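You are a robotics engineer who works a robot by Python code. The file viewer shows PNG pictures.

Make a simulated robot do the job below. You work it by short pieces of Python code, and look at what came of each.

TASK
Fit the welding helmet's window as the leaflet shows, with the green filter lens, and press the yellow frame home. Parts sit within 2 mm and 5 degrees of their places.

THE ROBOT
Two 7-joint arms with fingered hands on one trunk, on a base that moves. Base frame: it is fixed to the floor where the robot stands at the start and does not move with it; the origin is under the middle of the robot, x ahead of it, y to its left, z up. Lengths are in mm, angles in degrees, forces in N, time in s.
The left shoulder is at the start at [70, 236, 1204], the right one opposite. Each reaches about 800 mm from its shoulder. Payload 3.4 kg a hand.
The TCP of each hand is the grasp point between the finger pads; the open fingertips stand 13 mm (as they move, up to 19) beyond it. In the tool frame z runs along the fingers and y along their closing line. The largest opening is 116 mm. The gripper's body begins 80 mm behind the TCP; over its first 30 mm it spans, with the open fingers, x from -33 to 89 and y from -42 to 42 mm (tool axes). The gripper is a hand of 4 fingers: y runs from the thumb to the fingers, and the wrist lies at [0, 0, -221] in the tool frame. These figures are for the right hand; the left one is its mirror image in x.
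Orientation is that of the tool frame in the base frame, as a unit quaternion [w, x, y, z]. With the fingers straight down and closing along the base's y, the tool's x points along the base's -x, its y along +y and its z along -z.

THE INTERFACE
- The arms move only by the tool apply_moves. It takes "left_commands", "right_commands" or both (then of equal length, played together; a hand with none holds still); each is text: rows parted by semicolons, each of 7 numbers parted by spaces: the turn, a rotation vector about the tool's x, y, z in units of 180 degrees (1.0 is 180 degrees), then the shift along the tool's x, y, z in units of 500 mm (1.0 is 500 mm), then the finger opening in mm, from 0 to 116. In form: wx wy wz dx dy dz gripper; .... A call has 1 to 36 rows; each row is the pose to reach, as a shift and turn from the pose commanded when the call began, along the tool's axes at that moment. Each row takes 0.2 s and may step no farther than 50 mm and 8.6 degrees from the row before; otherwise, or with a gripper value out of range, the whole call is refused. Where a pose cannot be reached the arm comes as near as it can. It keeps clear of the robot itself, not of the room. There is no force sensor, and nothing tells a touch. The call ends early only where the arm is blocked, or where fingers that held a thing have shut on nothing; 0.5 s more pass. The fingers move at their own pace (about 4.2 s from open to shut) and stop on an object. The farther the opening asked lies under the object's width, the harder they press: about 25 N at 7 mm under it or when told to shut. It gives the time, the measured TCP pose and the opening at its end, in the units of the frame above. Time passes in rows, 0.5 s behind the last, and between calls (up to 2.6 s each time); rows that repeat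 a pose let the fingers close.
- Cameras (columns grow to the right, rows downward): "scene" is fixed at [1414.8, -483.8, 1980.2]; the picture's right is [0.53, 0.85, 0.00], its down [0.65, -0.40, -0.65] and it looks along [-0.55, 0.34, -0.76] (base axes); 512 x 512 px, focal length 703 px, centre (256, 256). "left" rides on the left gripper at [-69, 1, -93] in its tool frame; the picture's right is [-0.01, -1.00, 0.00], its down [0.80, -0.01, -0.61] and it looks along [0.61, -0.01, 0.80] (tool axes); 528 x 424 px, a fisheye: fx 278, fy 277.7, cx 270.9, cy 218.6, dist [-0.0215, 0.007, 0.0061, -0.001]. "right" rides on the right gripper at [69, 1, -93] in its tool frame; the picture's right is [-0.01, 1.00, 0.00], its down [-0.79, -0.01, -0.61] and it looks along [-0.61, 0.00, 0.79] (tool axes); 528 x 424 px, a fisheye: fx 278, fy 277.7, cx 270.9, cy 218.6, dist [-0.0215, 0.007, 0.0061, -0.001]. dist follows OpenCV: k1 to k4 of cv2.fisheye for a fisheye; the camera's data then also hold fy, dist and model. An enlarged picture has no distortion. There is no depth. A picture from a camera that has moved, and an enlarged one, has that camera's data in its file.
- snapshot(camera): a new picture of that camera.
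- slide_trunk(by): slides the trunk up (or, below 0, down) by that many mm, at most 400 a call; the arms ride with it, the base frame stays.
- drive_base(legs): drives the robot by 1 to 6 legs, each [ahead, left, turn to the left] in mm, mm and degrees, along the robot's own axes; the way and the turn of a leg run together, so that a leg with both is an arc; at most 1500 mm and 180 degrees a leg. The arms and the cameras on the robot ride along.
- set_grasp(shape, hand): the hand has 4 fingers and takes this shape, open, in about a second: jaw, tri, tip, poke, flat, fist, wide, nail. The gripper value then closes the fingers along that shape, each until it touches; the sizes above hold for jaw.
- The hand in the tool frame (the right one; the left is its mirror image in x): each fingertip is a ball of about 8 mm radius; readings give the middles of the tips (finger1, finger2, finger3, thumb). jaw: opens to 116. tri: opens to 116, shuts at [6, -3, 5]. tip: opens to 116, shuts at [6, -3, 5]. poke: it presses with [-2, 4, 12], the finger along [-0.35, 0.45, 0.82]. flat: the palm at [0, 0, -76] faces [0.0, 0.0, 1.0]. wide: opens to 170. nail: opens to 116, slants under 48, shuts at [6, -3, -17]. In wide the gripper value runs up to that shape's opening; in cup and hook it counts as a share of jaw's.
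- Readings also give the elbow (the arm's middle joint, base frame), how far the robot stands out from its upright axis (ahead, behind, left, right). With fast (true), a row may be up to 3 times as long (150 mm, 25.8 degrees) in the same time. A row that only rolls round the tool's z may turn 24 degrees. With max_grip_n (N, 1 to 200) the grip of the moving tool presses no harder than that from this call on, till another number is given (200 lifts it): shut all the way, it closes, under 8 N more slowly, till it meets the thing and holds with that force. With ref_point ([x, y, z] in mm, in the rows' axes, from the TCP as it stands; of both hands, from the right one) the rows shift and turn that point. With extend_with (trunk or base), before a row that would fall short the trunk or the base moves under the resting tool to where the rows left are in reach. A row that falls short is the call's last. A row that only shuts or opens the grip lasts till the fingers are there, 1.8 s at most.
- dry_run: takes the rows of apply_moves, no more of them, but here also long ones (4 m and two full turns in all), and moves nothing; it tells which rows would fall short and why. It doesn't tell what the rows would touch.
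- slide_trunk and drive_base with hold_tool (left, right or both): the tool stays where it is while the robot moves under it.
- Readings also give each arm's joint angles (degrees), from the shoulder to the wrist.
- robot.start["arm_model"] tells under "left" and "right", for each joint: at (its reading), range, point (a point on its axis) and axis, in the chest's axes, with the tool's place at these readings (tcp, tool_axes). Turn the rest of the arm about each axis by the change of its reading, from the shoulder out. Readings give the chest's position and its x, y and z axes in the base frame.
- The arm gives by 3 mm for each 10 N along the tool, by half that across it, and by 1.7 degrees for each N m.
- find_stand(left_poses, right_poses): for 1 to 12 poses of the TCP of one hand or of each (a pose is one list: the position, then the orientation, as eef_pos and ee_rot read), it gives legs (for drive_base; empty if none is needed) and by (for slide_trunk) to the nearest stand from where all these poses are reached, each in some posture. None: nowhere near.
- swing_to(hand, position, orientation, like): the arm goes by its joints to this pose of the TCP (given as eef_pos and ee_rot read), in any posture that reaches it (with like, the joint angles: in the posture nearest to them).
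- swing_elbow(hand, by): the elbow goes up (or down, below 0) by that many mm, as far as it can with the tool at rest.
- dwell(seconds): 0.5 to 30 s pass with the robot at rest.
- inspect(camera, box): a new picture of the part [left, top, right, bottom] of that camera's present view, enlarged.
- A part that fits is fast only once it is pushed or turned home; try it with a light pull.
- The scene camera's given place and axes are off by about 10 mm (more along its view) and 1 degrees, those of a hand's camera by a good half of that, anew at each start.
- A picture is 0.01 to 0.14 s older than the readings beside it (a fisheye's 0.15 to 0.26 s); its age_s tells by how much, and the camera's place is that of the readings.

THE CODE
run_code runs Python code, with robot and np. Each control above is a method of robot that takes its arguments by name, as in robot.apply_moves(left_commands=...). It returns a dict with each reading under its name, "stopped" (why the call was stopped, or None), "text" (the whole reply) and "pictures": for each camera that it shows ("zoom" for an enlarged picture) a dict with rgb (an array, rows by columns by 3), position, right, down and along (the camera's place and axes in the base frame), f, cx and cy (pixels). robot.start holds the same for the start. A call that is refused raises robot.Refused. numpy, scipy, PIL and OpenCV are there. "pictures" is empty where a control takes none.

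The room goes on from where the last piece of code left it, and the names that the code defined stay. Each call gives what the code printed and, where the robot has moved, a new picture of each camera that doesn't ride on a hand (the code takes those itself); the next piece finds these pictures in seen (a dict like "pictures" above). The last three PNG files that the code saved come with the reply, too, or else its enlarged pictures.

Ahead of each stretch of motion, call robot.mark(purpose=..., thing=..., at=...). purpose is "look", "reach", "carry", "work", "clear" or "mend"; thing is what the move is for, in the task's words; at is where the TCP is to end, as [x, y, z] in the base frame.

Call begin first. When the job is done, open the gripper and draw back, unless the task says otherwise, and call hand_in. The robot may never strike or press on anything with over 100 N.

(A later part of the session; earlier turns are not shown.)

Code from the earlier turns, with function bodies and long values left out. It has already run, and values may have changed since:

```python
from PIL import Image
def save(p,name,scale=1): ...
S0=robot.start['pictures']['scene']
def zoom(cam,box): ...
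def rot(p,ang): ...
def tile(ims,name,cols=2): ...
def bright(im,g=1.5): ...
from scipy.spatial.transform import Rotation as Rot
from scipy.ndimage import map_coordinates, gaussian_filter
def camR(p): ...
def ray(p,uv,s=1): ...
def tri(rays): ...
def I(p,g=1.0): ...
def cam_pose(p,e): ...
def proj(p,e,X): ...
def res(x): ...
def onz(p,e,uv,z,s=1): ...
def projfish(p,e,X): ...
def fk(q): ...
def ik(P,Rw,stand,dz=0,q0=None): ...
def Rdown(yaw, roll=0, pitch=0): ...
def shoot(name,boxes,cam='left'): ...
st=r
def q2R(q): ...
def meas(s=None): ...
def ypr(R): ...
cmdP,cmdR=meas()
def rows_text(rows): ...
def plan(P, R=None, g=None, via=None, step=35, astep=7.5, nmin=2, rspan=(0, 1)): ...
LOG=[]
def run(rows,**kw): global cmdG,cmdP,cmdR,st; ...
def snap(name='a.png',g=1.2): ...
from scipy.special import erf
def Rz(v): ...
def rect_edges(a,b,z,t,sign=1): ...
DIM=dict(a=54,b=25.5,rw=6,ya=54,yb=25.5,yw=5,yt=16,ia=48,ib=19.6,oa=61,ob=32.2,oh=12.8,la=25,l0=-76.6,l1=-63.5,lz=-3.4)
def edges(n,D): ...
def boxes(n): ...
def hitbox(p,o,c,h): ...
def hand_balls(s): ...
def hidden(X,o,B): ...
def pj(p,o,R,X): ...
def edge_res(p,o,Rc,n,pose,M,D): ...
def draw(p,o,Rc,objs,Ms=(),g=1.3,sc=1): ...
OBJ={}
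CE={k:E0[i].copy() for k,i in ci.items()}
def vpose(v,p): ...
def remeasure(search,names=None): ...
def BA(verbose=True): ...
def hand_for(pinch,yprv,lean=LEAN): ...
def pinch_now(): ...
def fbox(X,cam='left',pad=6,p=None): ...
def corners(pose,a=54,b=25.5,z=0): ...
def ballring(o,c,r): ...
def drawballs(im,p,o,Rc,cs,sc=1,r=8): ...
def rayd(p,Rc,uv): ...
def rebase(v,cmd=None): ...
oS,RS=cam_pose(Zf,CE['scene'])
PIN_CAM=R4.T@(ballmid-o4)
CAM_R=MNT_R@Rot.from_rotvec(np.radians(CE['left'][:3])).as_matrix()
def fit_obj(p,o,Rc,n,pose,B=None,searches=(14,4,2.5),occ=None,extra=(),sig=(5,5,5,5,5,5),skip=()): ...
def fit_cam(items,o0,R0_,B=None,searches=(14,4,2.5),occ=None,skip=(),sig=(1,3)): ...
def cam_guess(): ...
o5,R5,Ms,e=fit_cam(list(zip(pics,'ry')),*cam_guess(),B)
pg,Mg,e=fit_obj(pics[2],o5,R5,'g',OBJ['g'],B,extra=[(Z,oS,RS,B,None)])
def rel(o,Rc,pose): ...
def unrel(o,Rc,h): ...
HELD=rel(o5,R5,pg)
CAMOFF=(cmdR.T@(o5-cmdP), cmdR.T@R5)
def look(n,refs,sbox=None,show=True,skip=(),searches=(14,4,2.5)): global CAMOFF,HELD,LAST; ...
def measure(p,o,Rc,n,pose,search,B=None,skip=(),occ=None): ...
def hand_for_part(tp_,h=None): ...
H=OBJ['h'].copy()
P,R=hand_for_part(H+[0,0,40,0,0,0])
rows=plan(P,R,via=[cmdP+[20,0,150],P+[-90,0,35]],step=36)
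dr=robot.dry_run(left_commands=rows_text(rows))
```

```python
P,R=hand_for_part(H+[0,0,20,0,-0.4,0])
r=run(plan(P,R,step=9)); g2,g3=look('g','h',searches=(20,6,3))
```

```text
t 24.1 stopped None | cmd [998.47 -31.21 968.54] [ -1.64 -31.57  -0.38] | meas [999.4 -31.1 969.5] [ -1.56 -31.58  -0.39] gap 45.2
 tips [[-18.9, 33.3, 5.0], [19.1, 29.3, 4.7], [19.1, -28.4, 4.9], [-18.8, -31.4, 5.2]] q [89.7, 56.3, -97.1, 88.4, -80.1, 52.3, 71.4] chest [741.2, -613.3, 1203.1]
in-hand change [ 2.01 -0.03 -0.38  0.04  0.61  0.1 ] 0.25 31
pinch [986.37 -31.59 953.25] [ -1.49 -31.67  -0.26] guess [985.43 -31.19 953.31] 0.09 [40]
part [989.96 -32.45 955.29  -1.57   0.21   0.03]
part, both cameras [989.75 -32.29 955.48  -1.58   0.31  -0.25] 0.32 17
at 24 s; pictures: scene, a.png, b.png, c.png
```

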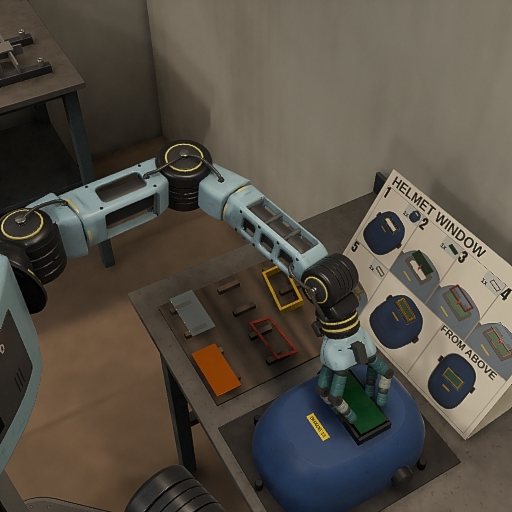

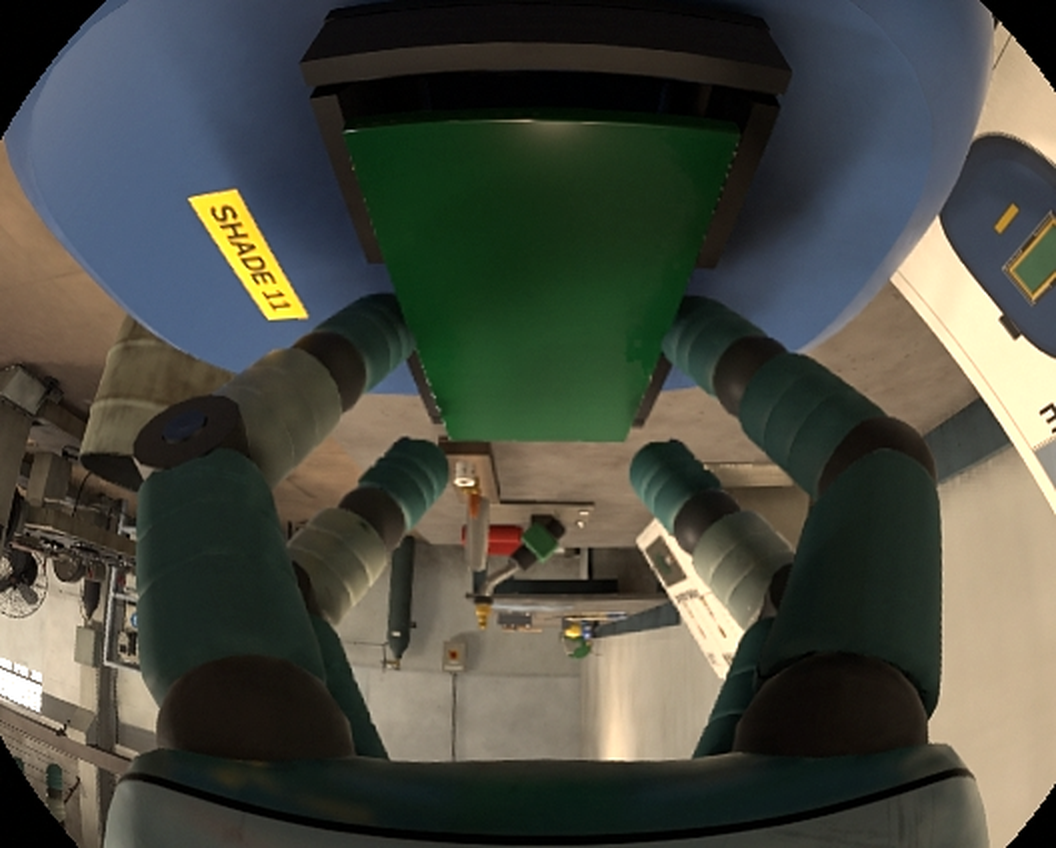

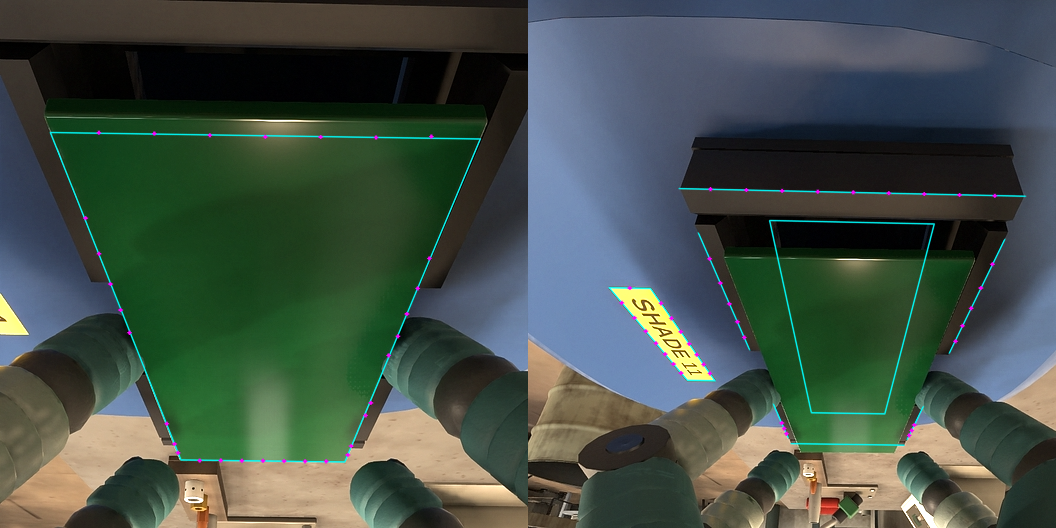

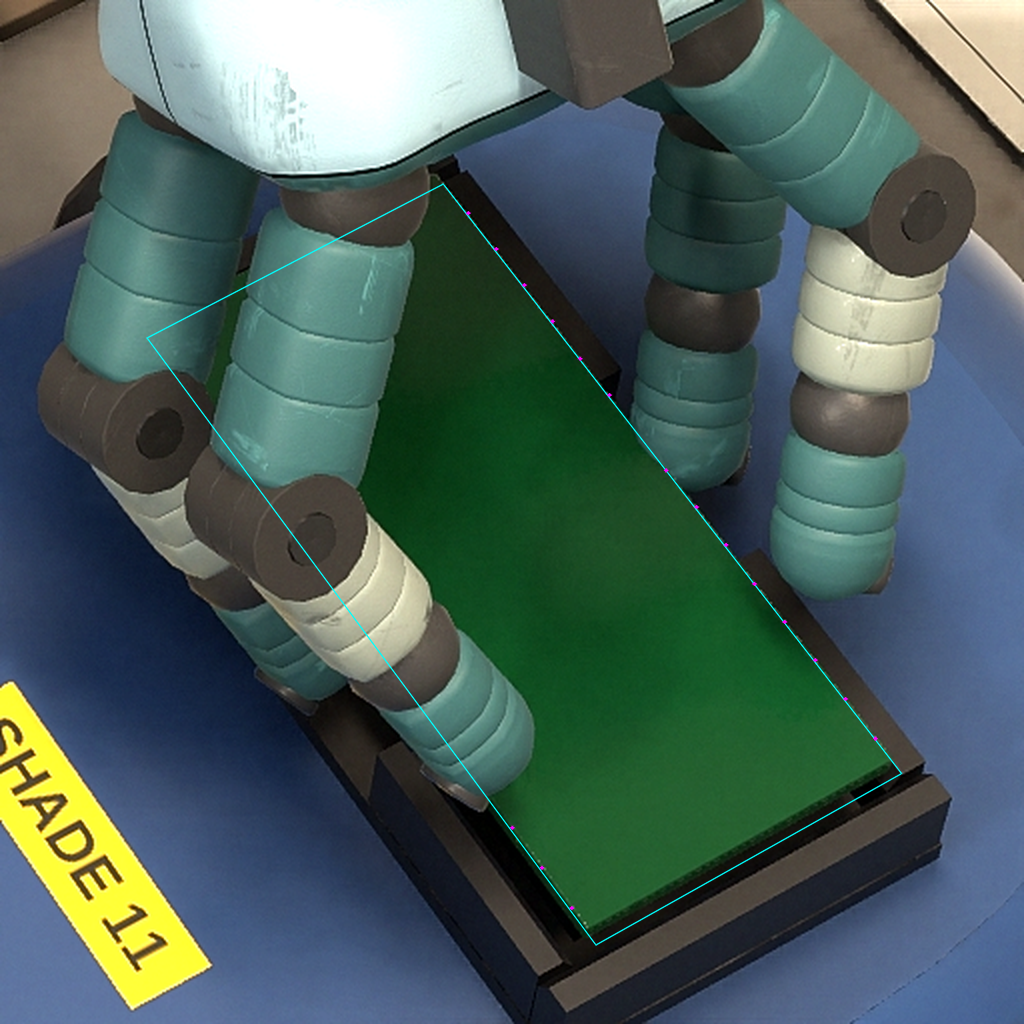

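```python
HELD=rel(LAST['o'],LAST['R'],LAST['g']-np.array([2.01,-0.03,-0.38,0.04,0.61,0.1]))
g2,g3=look('g','h',searches=(5,2.5)); print(g2-H,g3-H)
```

```text
in-hand change [ 0.16  0.07 -0.17  0.12  0.1   0.16] 0.08 30
pinch [986.37 -31.58 953.27] [ -1.49 -31.68  -0.24] guess [986.37 -31.59 953.25] 0.08 [40]
part [988.1  -32.33 955.51  -1.48  -0.31   0.1 ]
part, both cameras [987.87 -32.32 955.71  -1.72  -0.18  -0.22] 0.16 22
[ 1.11 -0.3  19.79  0.38 -0.31  0.1 ] [ 0.88 -0.28 20.    0.14 -0.18 -0.22]
at 24 s; pictures: a.png, b.png, c.png
```

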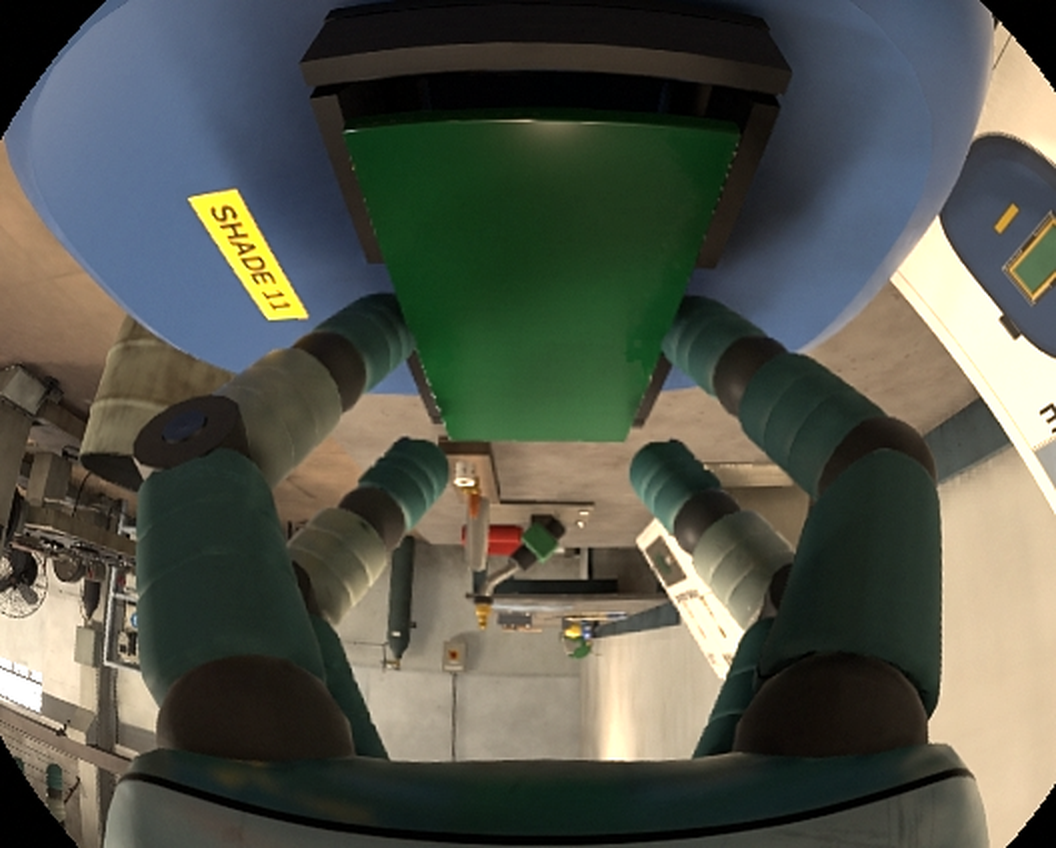

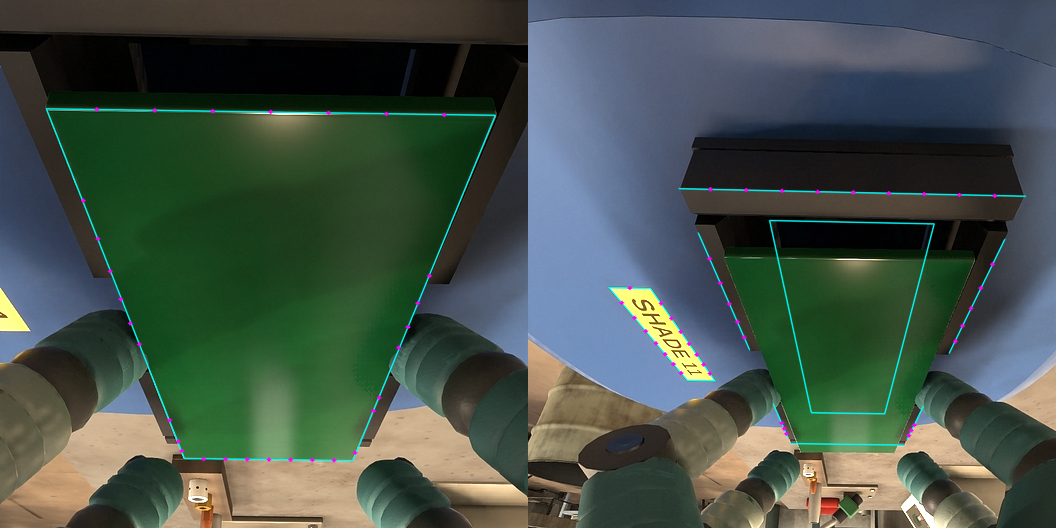

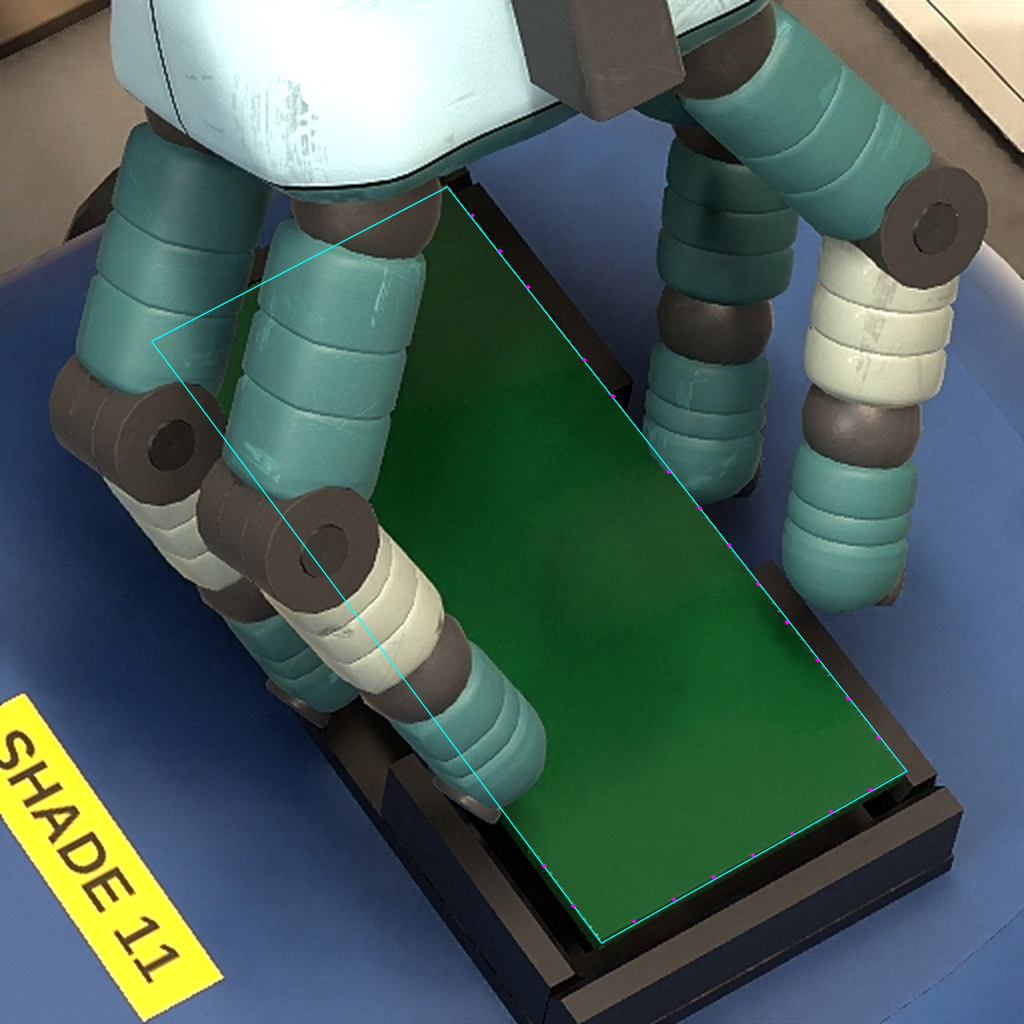

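```python
P,R=hand_for_part(H+[0.1,0,10.4,0.12,-0.2,0.1])
r=run(plan(P,R,step=4)); g2,g3=look('g','h',searches=(7,2.5)); print(g2-H,g3-H)
```

```text
t 26.3 stopped None | cmd [997.49 -30.96 959.13] [ -1.9  -31.46  -0.38] | meas [996.8 -31.2 957.9] [ -2.04 -31.47  -0.38] gap 44.6
 tips [[-18.9, 33.3, 5.0], [19.6, 28.6, 4.4], [19.0, -27.8, 5.4], [-18.6, -30.7, 4.9]] q [88.4, 56.4, -97.2, 87.9, -79.9, 51.3, 69.9] chest [741.4, -613.5, 1203.1]
in-hand change [-5.15 -0.17  1.44 -0.43  0.4  -0.48] 0.13 30
pinch [984.86 -30.82 942.56] [ -1.98 -31.74  -0.25] guess [985.36 -31.27 943.88] 0.09 [39]
part [981.43 -31.74 946.22  -2.41   0.04  -0.39]
part, both cameras [986.47 -31.59 945.39  -2.02   1.26  -0.16] 0.15 17
[-5.56  0.29 10.51 -0.55  0.04 -0.39] [-0.53  0.45  9.68 -0.16  1.26 -0.16]
at 26 s; pictures: scene, a.png, b.png, c.png
```

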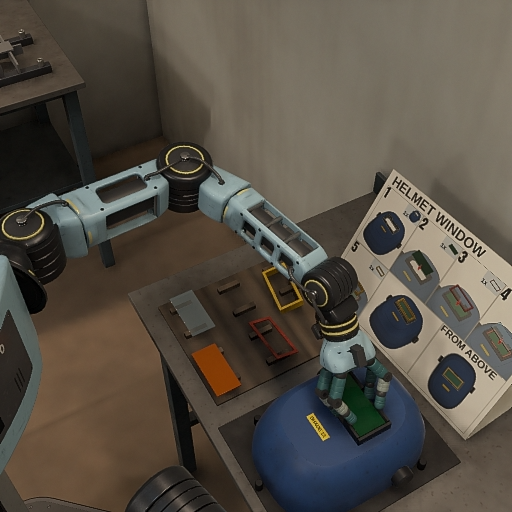

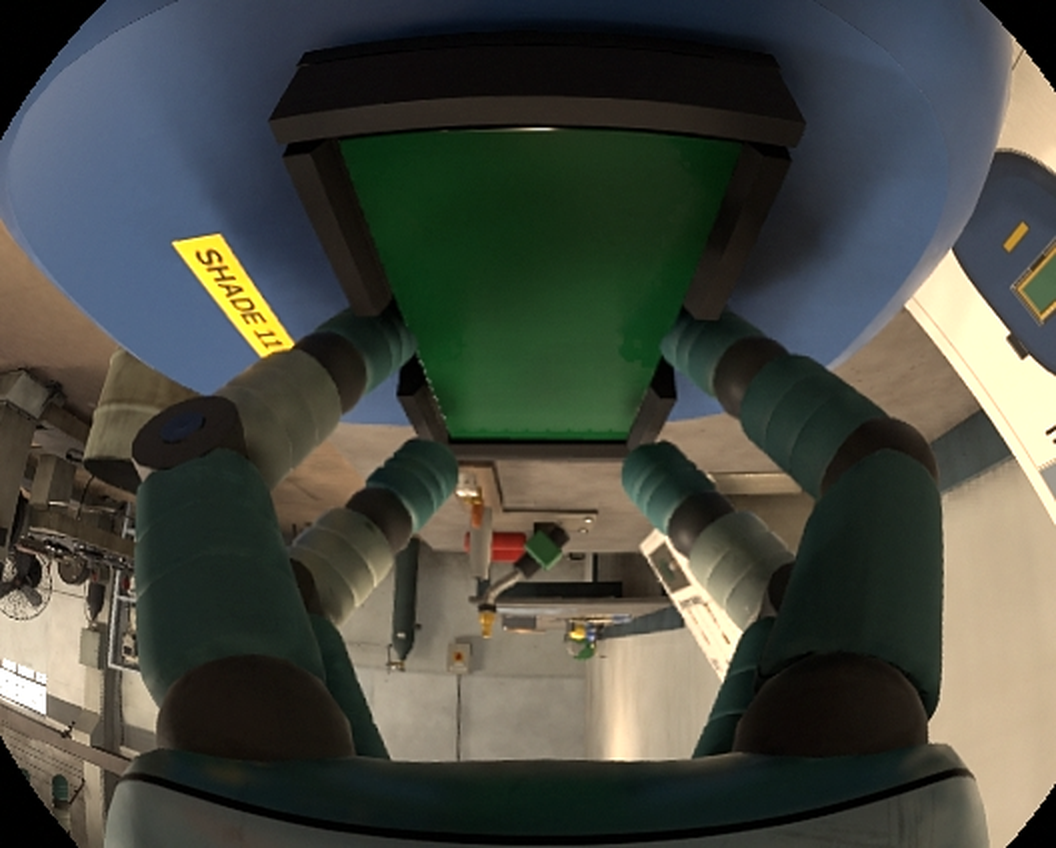

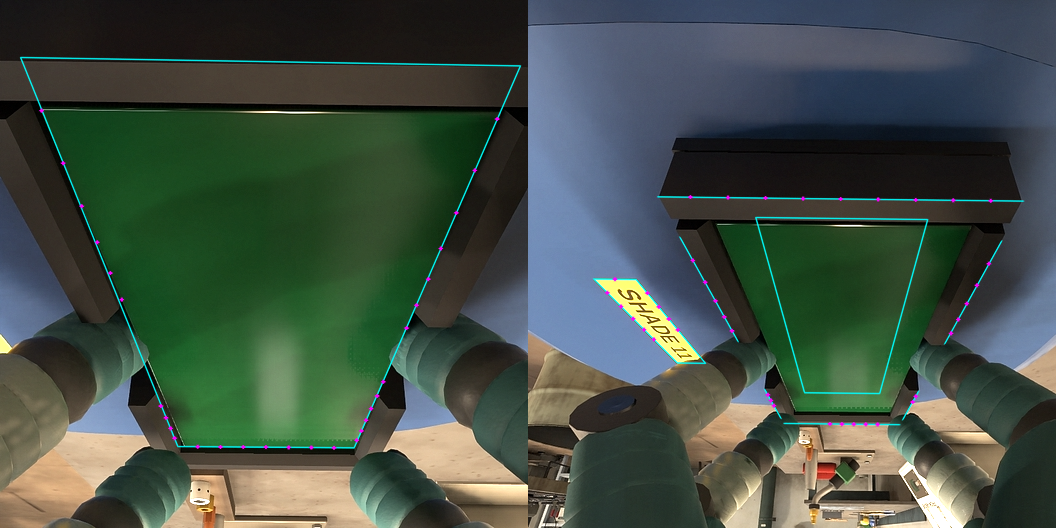

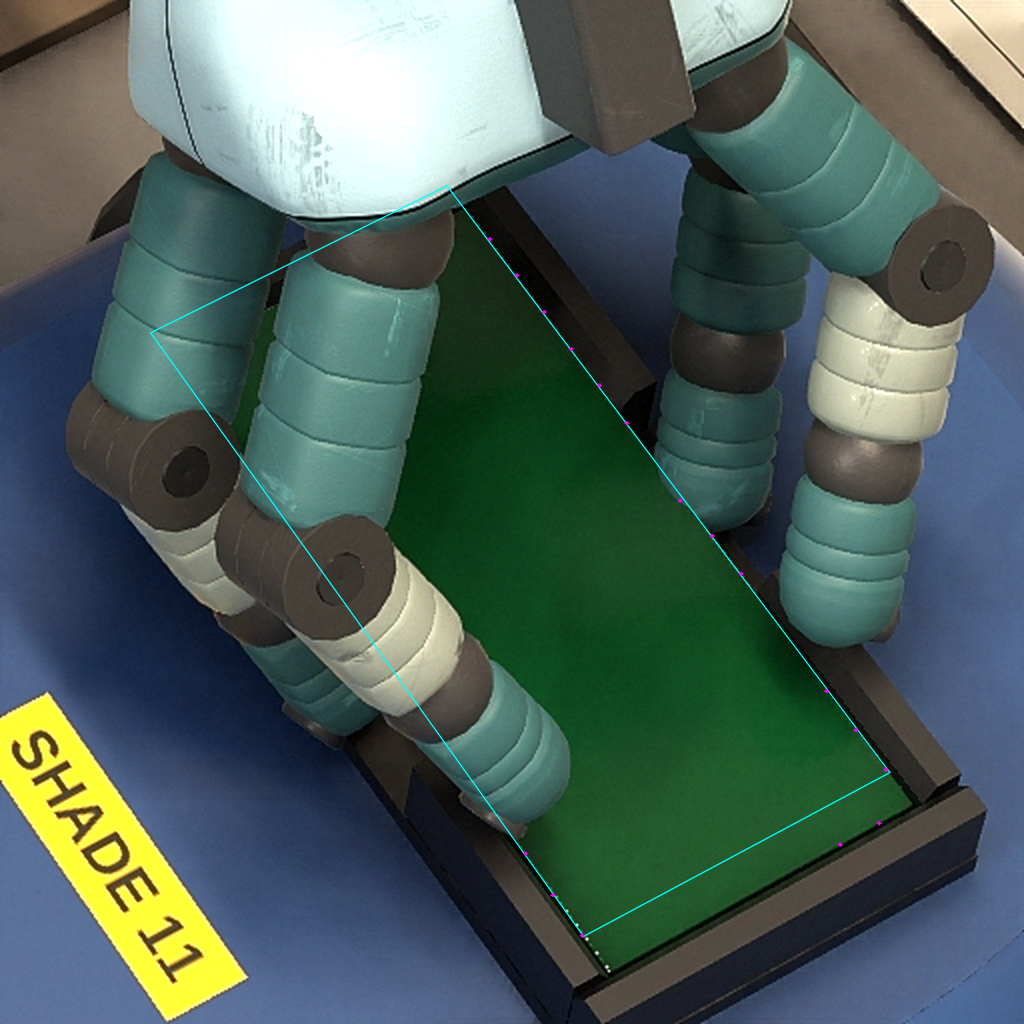

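```python
Rf=robot.snapshot(camera='right')['pictures']['right']; I(Rf,1.3).resize((1056,848),Image.LANCZOS).save('a.png')
tp=pinch_now(); bx=fbox(tp,'right',pad=12,p=Rf); print(bx)
ZRn=zoom('right',bx); I(ZRn,2).resize((1056,1056),Image.LANCZOS).save('b.png')
c=proj(S0,CE['scene'],tp[:2].mean(0))[0]; ZSn=zoom('scene',[c[0]-20,c[1]-20,c[0]+20,c[1]+20]); I(ZSn,2.2).resize((1024,1024),Image.LANCZOS).save('c.png')
P,R=meas()
for t in tp[:2]:
    q=pj(ZSn,oS,RS,np.r_[[t],t+R.T])*2; print(q[0],q[1:]-q[0])
```

```text
[np.float64(475.4224204335845), np.float64(174.46359114760247), np.float64(510.69748651179833), np.float64(234.7735826916924)]
[343.62 410.93] [[  8.13   6.2 ]
 [-12.93   6.73]
 [  3.29  12.99]]
[725.8  615.61] [[  8.66   6.54]
 [-13.19   6.98]
 [  3.27  13.31]]
at 26 s; pictures: a.png, b.png, c.png
```

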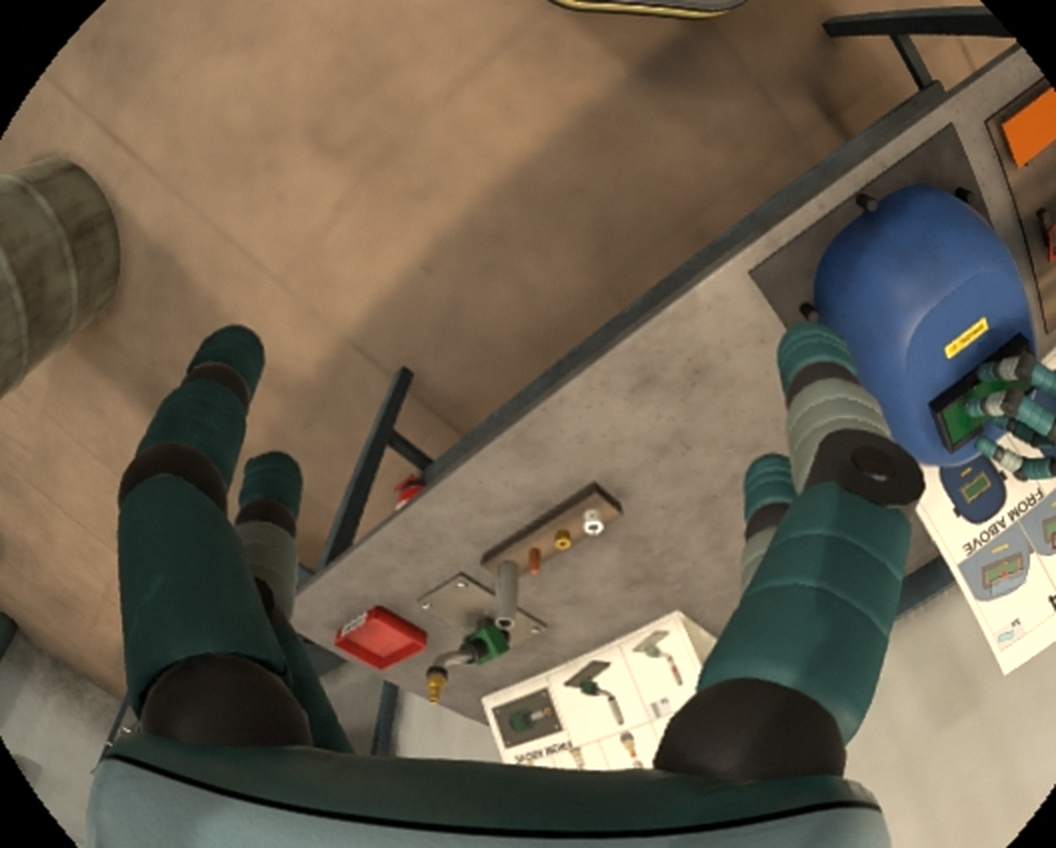

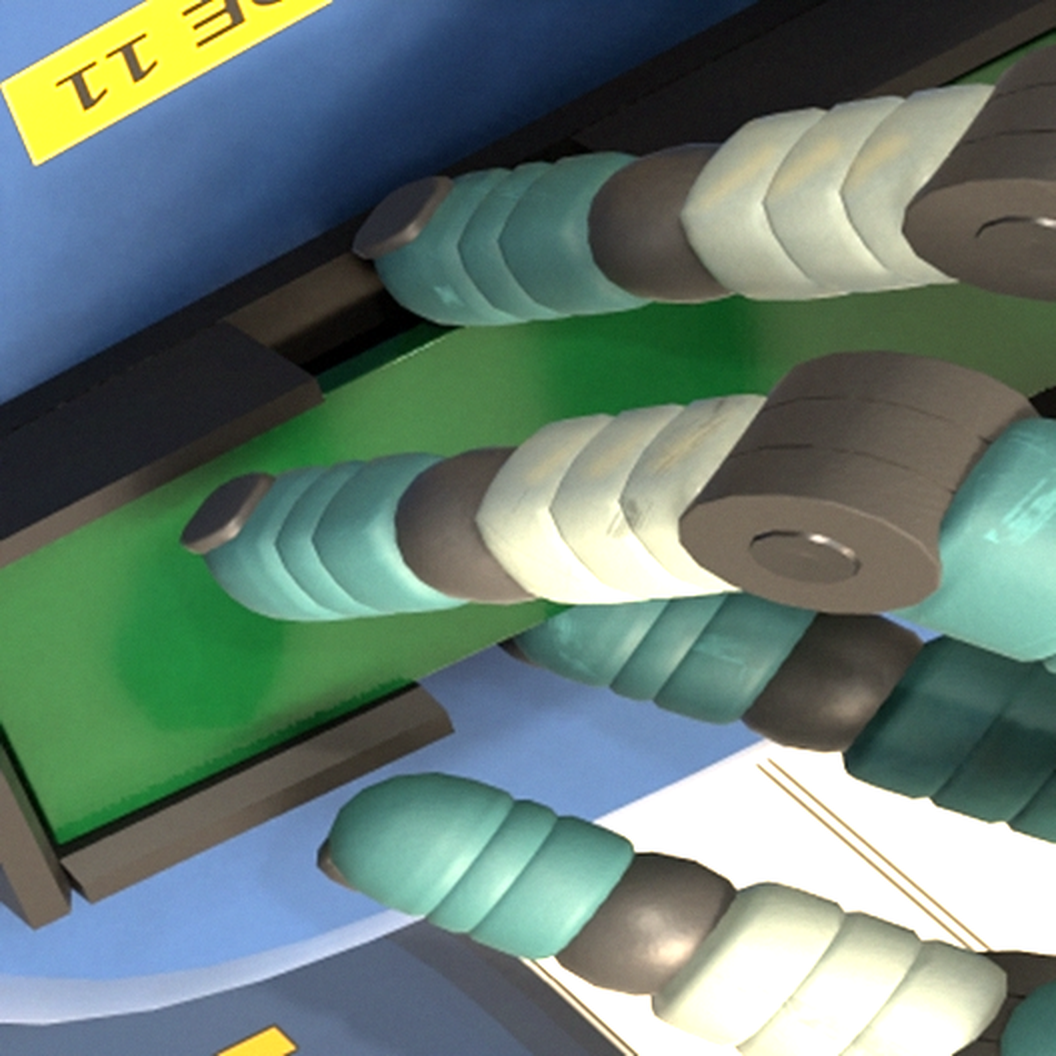

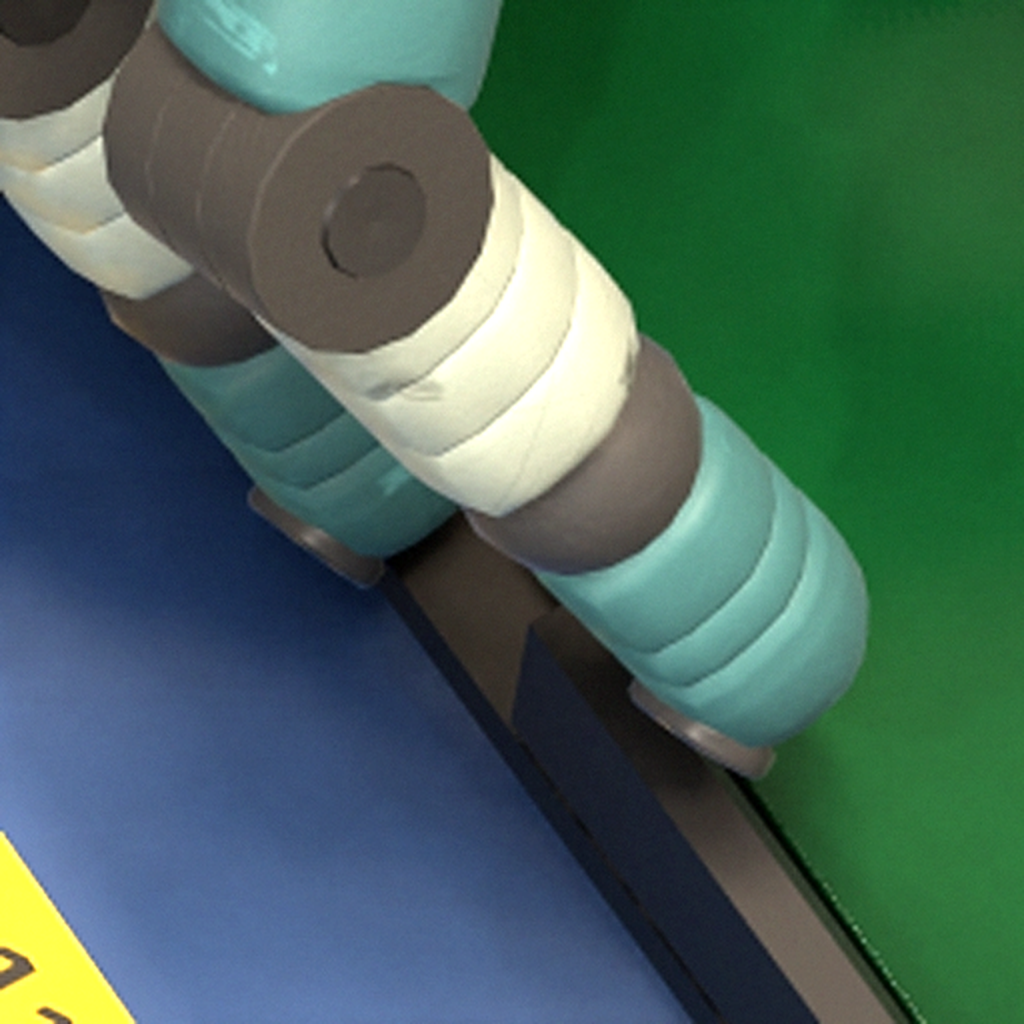

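```python
robot.mark(purpose='clear',thing='green filter lens',at=[float(v) for v in cmdP+[0,0,12]])
r=run([(cmdP,cmdR,60)]+[(cmdP+[0,0,z],cmdR,64) for z in (3,12)])
CAMOFF_PARTS=(LOG[2][1].T@(o5-LOG[2][0]), LOG[2][1].T@R5); CAMOFF_HELM=CAMOFF
def hand_for_pinch(pinch,Rtool):
    Rc=Rtool@CAM_R; o=np.array(pinch)-Rc@PIN_CAM; R=Rc@CAMOFF[1].T; return o-R@CAMOFF[0],R
Rr=Rz(OBJ['r'][3:])
hi=OBJ['r'][:3]+Rr@[4.5,-33.3,-0.6]; lo=OBJ['r'][:3]+Rr@[4.5,25.5+7.5,2.7]; print(hi,lo)
roll_rel=np.degrees(np.arctan2(3.3,66.3))
RG=Rr@Rz([0,0,roll_rel])@Rdown(0,0,-23); PG=(hi+lo)/2; print(PG,ypr(RG))
Z=zoom('scene',[312,360,398,446]); I(Z,1.9).resize((1024,1024),Image.LANCZOS).save('c.png')
CAMOFF=CAMOFF_PARTS
P,R=hand_for_pinch(PG+[0,0,18],RG)
rows=plan(P,R,64,via=[cmdP+[0,0,50],P+[20,0,175]],step=36)
print(np.array([r_[0] for r_ in rows]).round(0).T)
dr=robot.dry_run(left_commands=rows_text(rows)); print(dr['text']); F=snap()
```

```text
t 28.1 stopped None | cmd [997.49 -30.96 971.13] [ -1.9  -31.46  -0.38] | meas [996.  -33.4 969.4] [ -1.91 -31.47  -0.42] gap 64.3
 tips [[-19.3, 40.5, 3.9], [19.3, 40.7, 5.0], [19.3, -39.6, 3.5], [-19.0, -40.4, 5.0]] q [89.4, 56.8, -96.7, 88.6, -79.7, 52.7, 70.4] chest [741.1, -613.4, 1203.1]
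[741.6  -61.93 842.71] [743.31   3.47 831.49]
[742.45 -29.23 837.1 ] [  3.63 -27.52 -10.99]
[[ 994.  978.  946.  914.  881.  850.  820.  795.  776.  764.  759.  757.]
 [ -31.  -31.  -30.  -29.  -29.  -28.  -27.  -27.  -26.  -26.  -26.  -26.]
 [ 981.  995. 1005. 1008. 1005.  996.  981.  960.  933.  903.  882.  871.]]
every row is in reach
left fingertips at the last pose, as now bent (base frame): [[741.0, -68.0, 865.0], [774.0, -66.0, 883.0], [776.0, 13.0, 869.0], [743.0, 11.0, 851.0]]
at 28 s; pictures: scene, c.png, a.png
```

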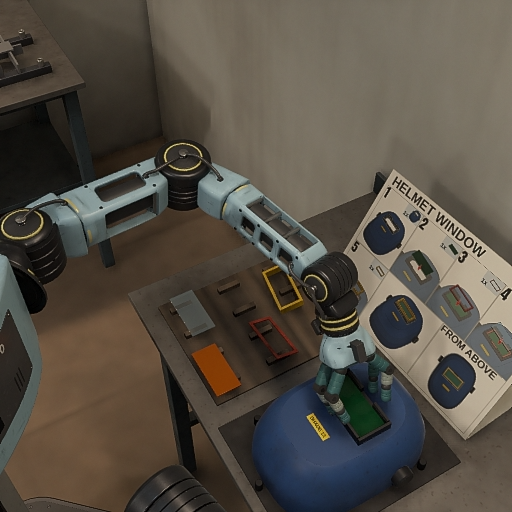

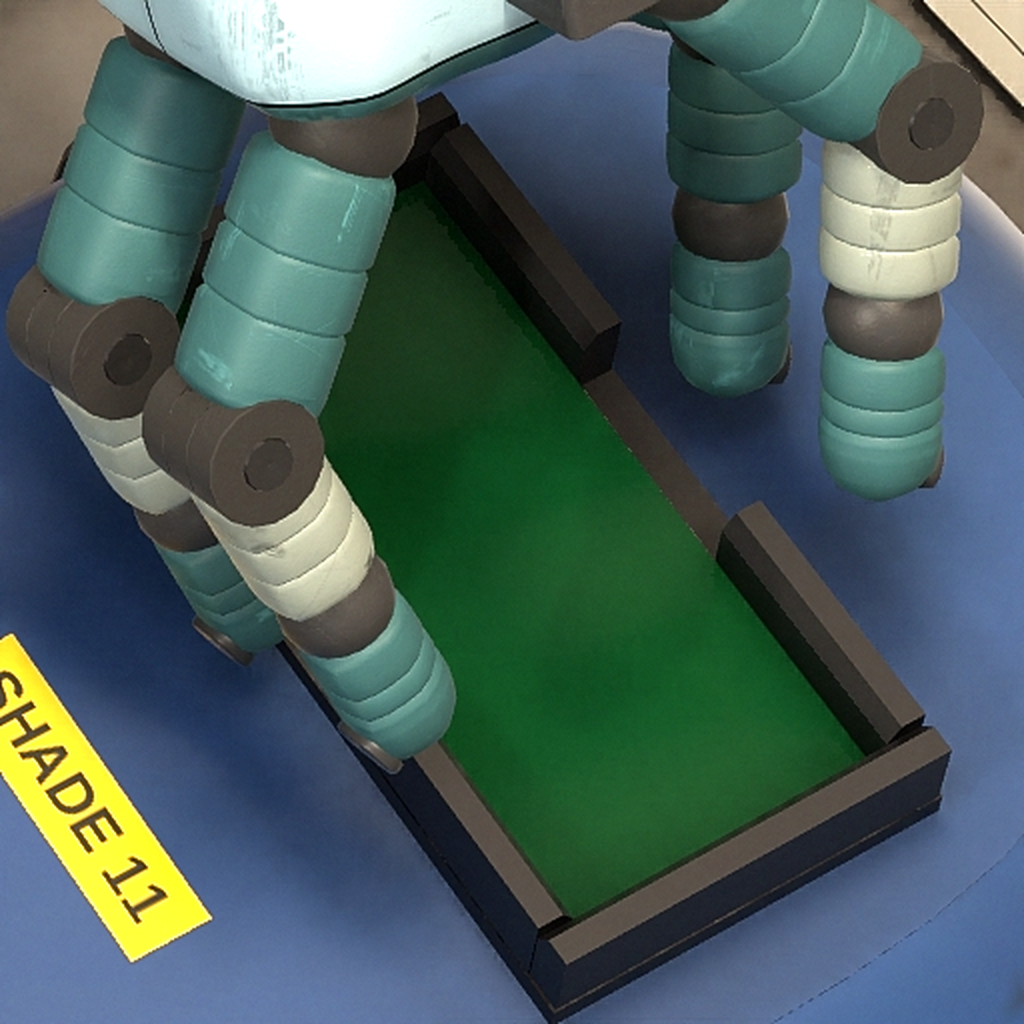

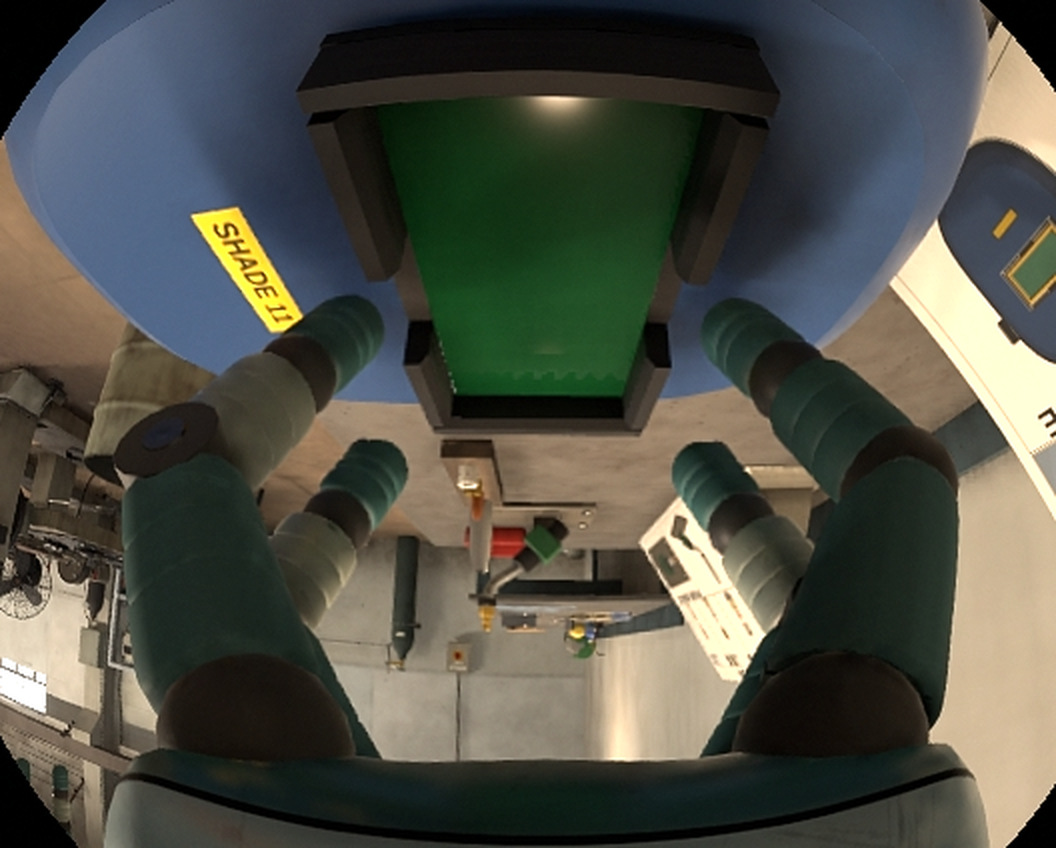

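```python
robot.mark(purpose='reach',thing='red gasket',at=[float(v) for v in P-[0,0,18]])
r=run(rows)
def look_empty(refs,sc=None):
    global CAMOFF,LAST
    F=snap(); B=hand_balls(st); o,Rc=cam_guess()
    pics=[zoom('left',fbox(np.r_[corners(OBJ[k]),corners(OBJ[k],z=-16 if k=='y' else -3)] if k!='h' else np.r_[corners(OBJ[k],61,33,13),corners(OBJ[k],61,33,0),corners(OBJ[k]+[0,-70,-3,0,0,0],25,7)],p=F)) for k in refs]
    o2,R2,Ms,e2=fit_cam(list(zip(pics,refs)),o,Rc,B,searches=(16,5,2.5))
    print('pinch',o2+R2@PIN_CAM,ypr(R2@CAM_R.T),'guess',o+Rc@PIN_CAM,e2,[len(M) for M in Ms])
    c=proj(S0,CE['scene'],OBJ[refs[0]][:3])[0]; Z=zoom('scene',[c[0]-43,c[1]-48,c[0]+43,c[1]+38])
    CAMOFF=(cmdR.T@(o2-cmdP), cmdR.T@R2); LAST=dict(o=o2,R=R2,pics=pics,Z=Z,B=B)
    tile([draw(p,o2,R2,[(k,OBJ[k])],[M]) for p,k,M in zip(pics,refs,Ms)],'b.png',2)
    t=np.array(st['left_fingertips']); Rt=R2@CAM_R.T; cs=[o2+R2@PIN_CAM+Rt@[0 if i in(0,3) else 37.5,t[i,1],0] for i in range(4)]; print(np.array(cs))
    drawballs(draw(Z,oS,RS,[],[],1.9,2),Z,oS,RS,cs,2).save('c.png')
    return o2,R2
o2,R2=look_empty('r')
```

```text
t 31.6 stopped None | cmd [757.06 -26.23 870.85] [  3.41 -27.43 -11.16] | meas [756.5 -26.7 870.5] [  3.28 -27.49 -10.97] gap 64.2
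 tips [[-19.3, 40.5, 3.9], [19.3, 40.7, 5.0], [19.3, -39.6, 3.5], [-19.0, -40.4, 5.0]] q [76.4, 88.4, -100.7, 95.4, -61.7, 53.0, 36.7] chest [739.8, -614.3, 1204.2]
pinch [742.56 -28.57 854.26] [  3.17 -27.89 -10.79] guess [742.45 -29.23 855.1 ] 0.13 [80]
[[741.22 -68.49 860.96]
 [774.31 -66.85 878.54]
 [776.96  12.3  865.26]
 [743.89  11.26 847.58]]
at 32 s; pictures: scene, a.png, b.png, c.png
```

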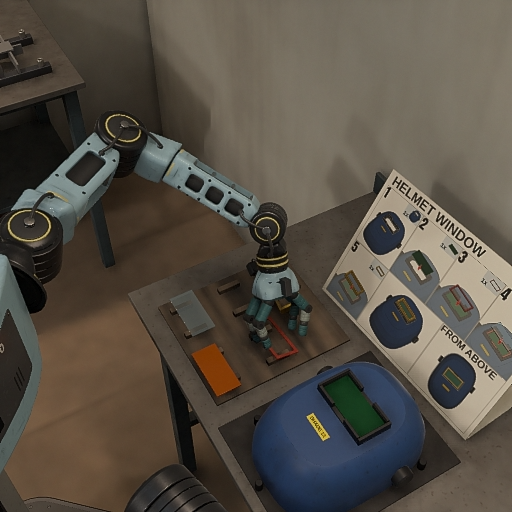

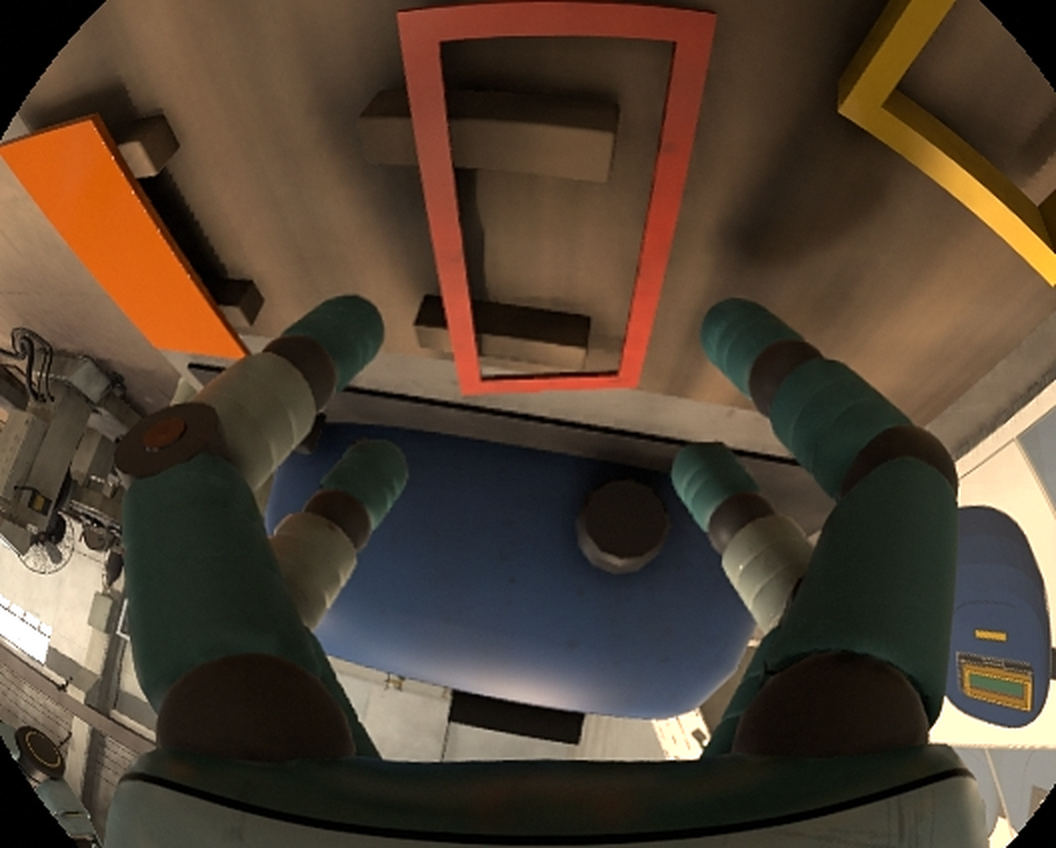

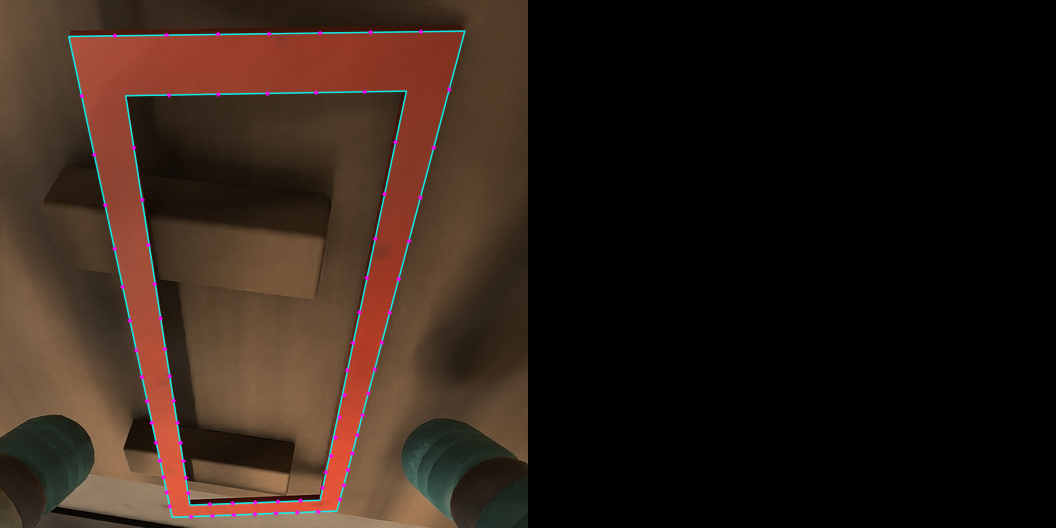

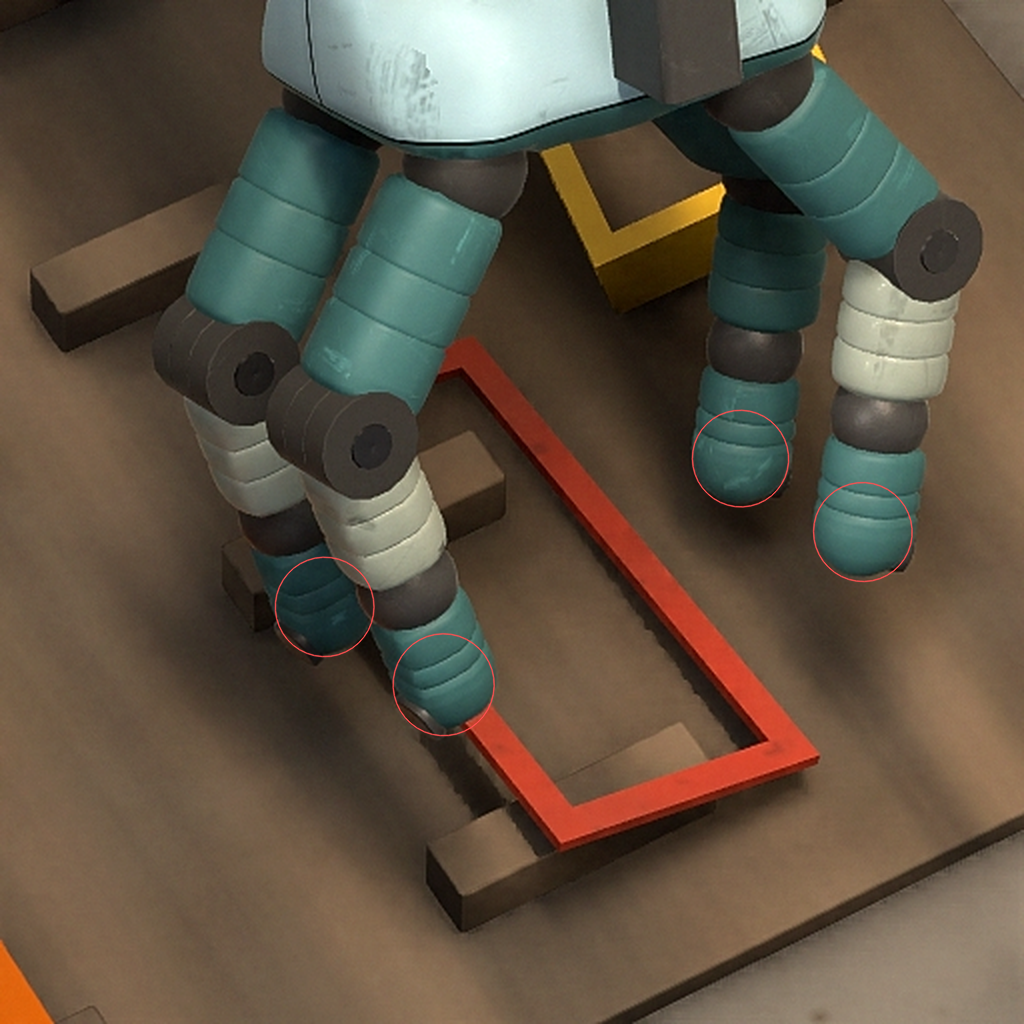

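```python
ZS_g_in=zoom('scene',[312,365,396,449])
P,R=hand_for_pinch(PG+[0.5,0,0],RG)
r=run(plan(P,R,58,step=7))
o2,R2=look_empty('r'); print(PG,hi,lo)
```

```text
t 32.9 stopped None | cmd [757.55 -26.75 853.58] [  3.86 -27.06 -11.36] | meas [757.6 -28.  855. ] [  3.86 -27.31 -11.45] gap 57.2
 tips [[-18.4, 37.5, 5.3], [18.4, 36.2, 5.6], [19.5, -37.4, 4.1], [-19.3, -37.3, 4.8]] q [74.7, 86.9, -101.6, 93.7, -60.7, 51.0, 35.6] chest [739.9, -613.6, 1203.5]
pinch [743.   -29.76 839.46] [  3.9  -27.81 -11.3 ] guess [742.95 -29.23 837.1 ] 0.14 [74]
[[742.08 -66.68 845.95]
 [775.2  -63.15 863.22]
 [777.01   9.32 850.47]
 [743.91   6.96 832.99]]
[742.45 -29.23 837.1 ] [741.6  -61.93 842.71] [743.31   3.47 831.49]
at 33 s; pictures: scene, a.png, b.png, c.png
```

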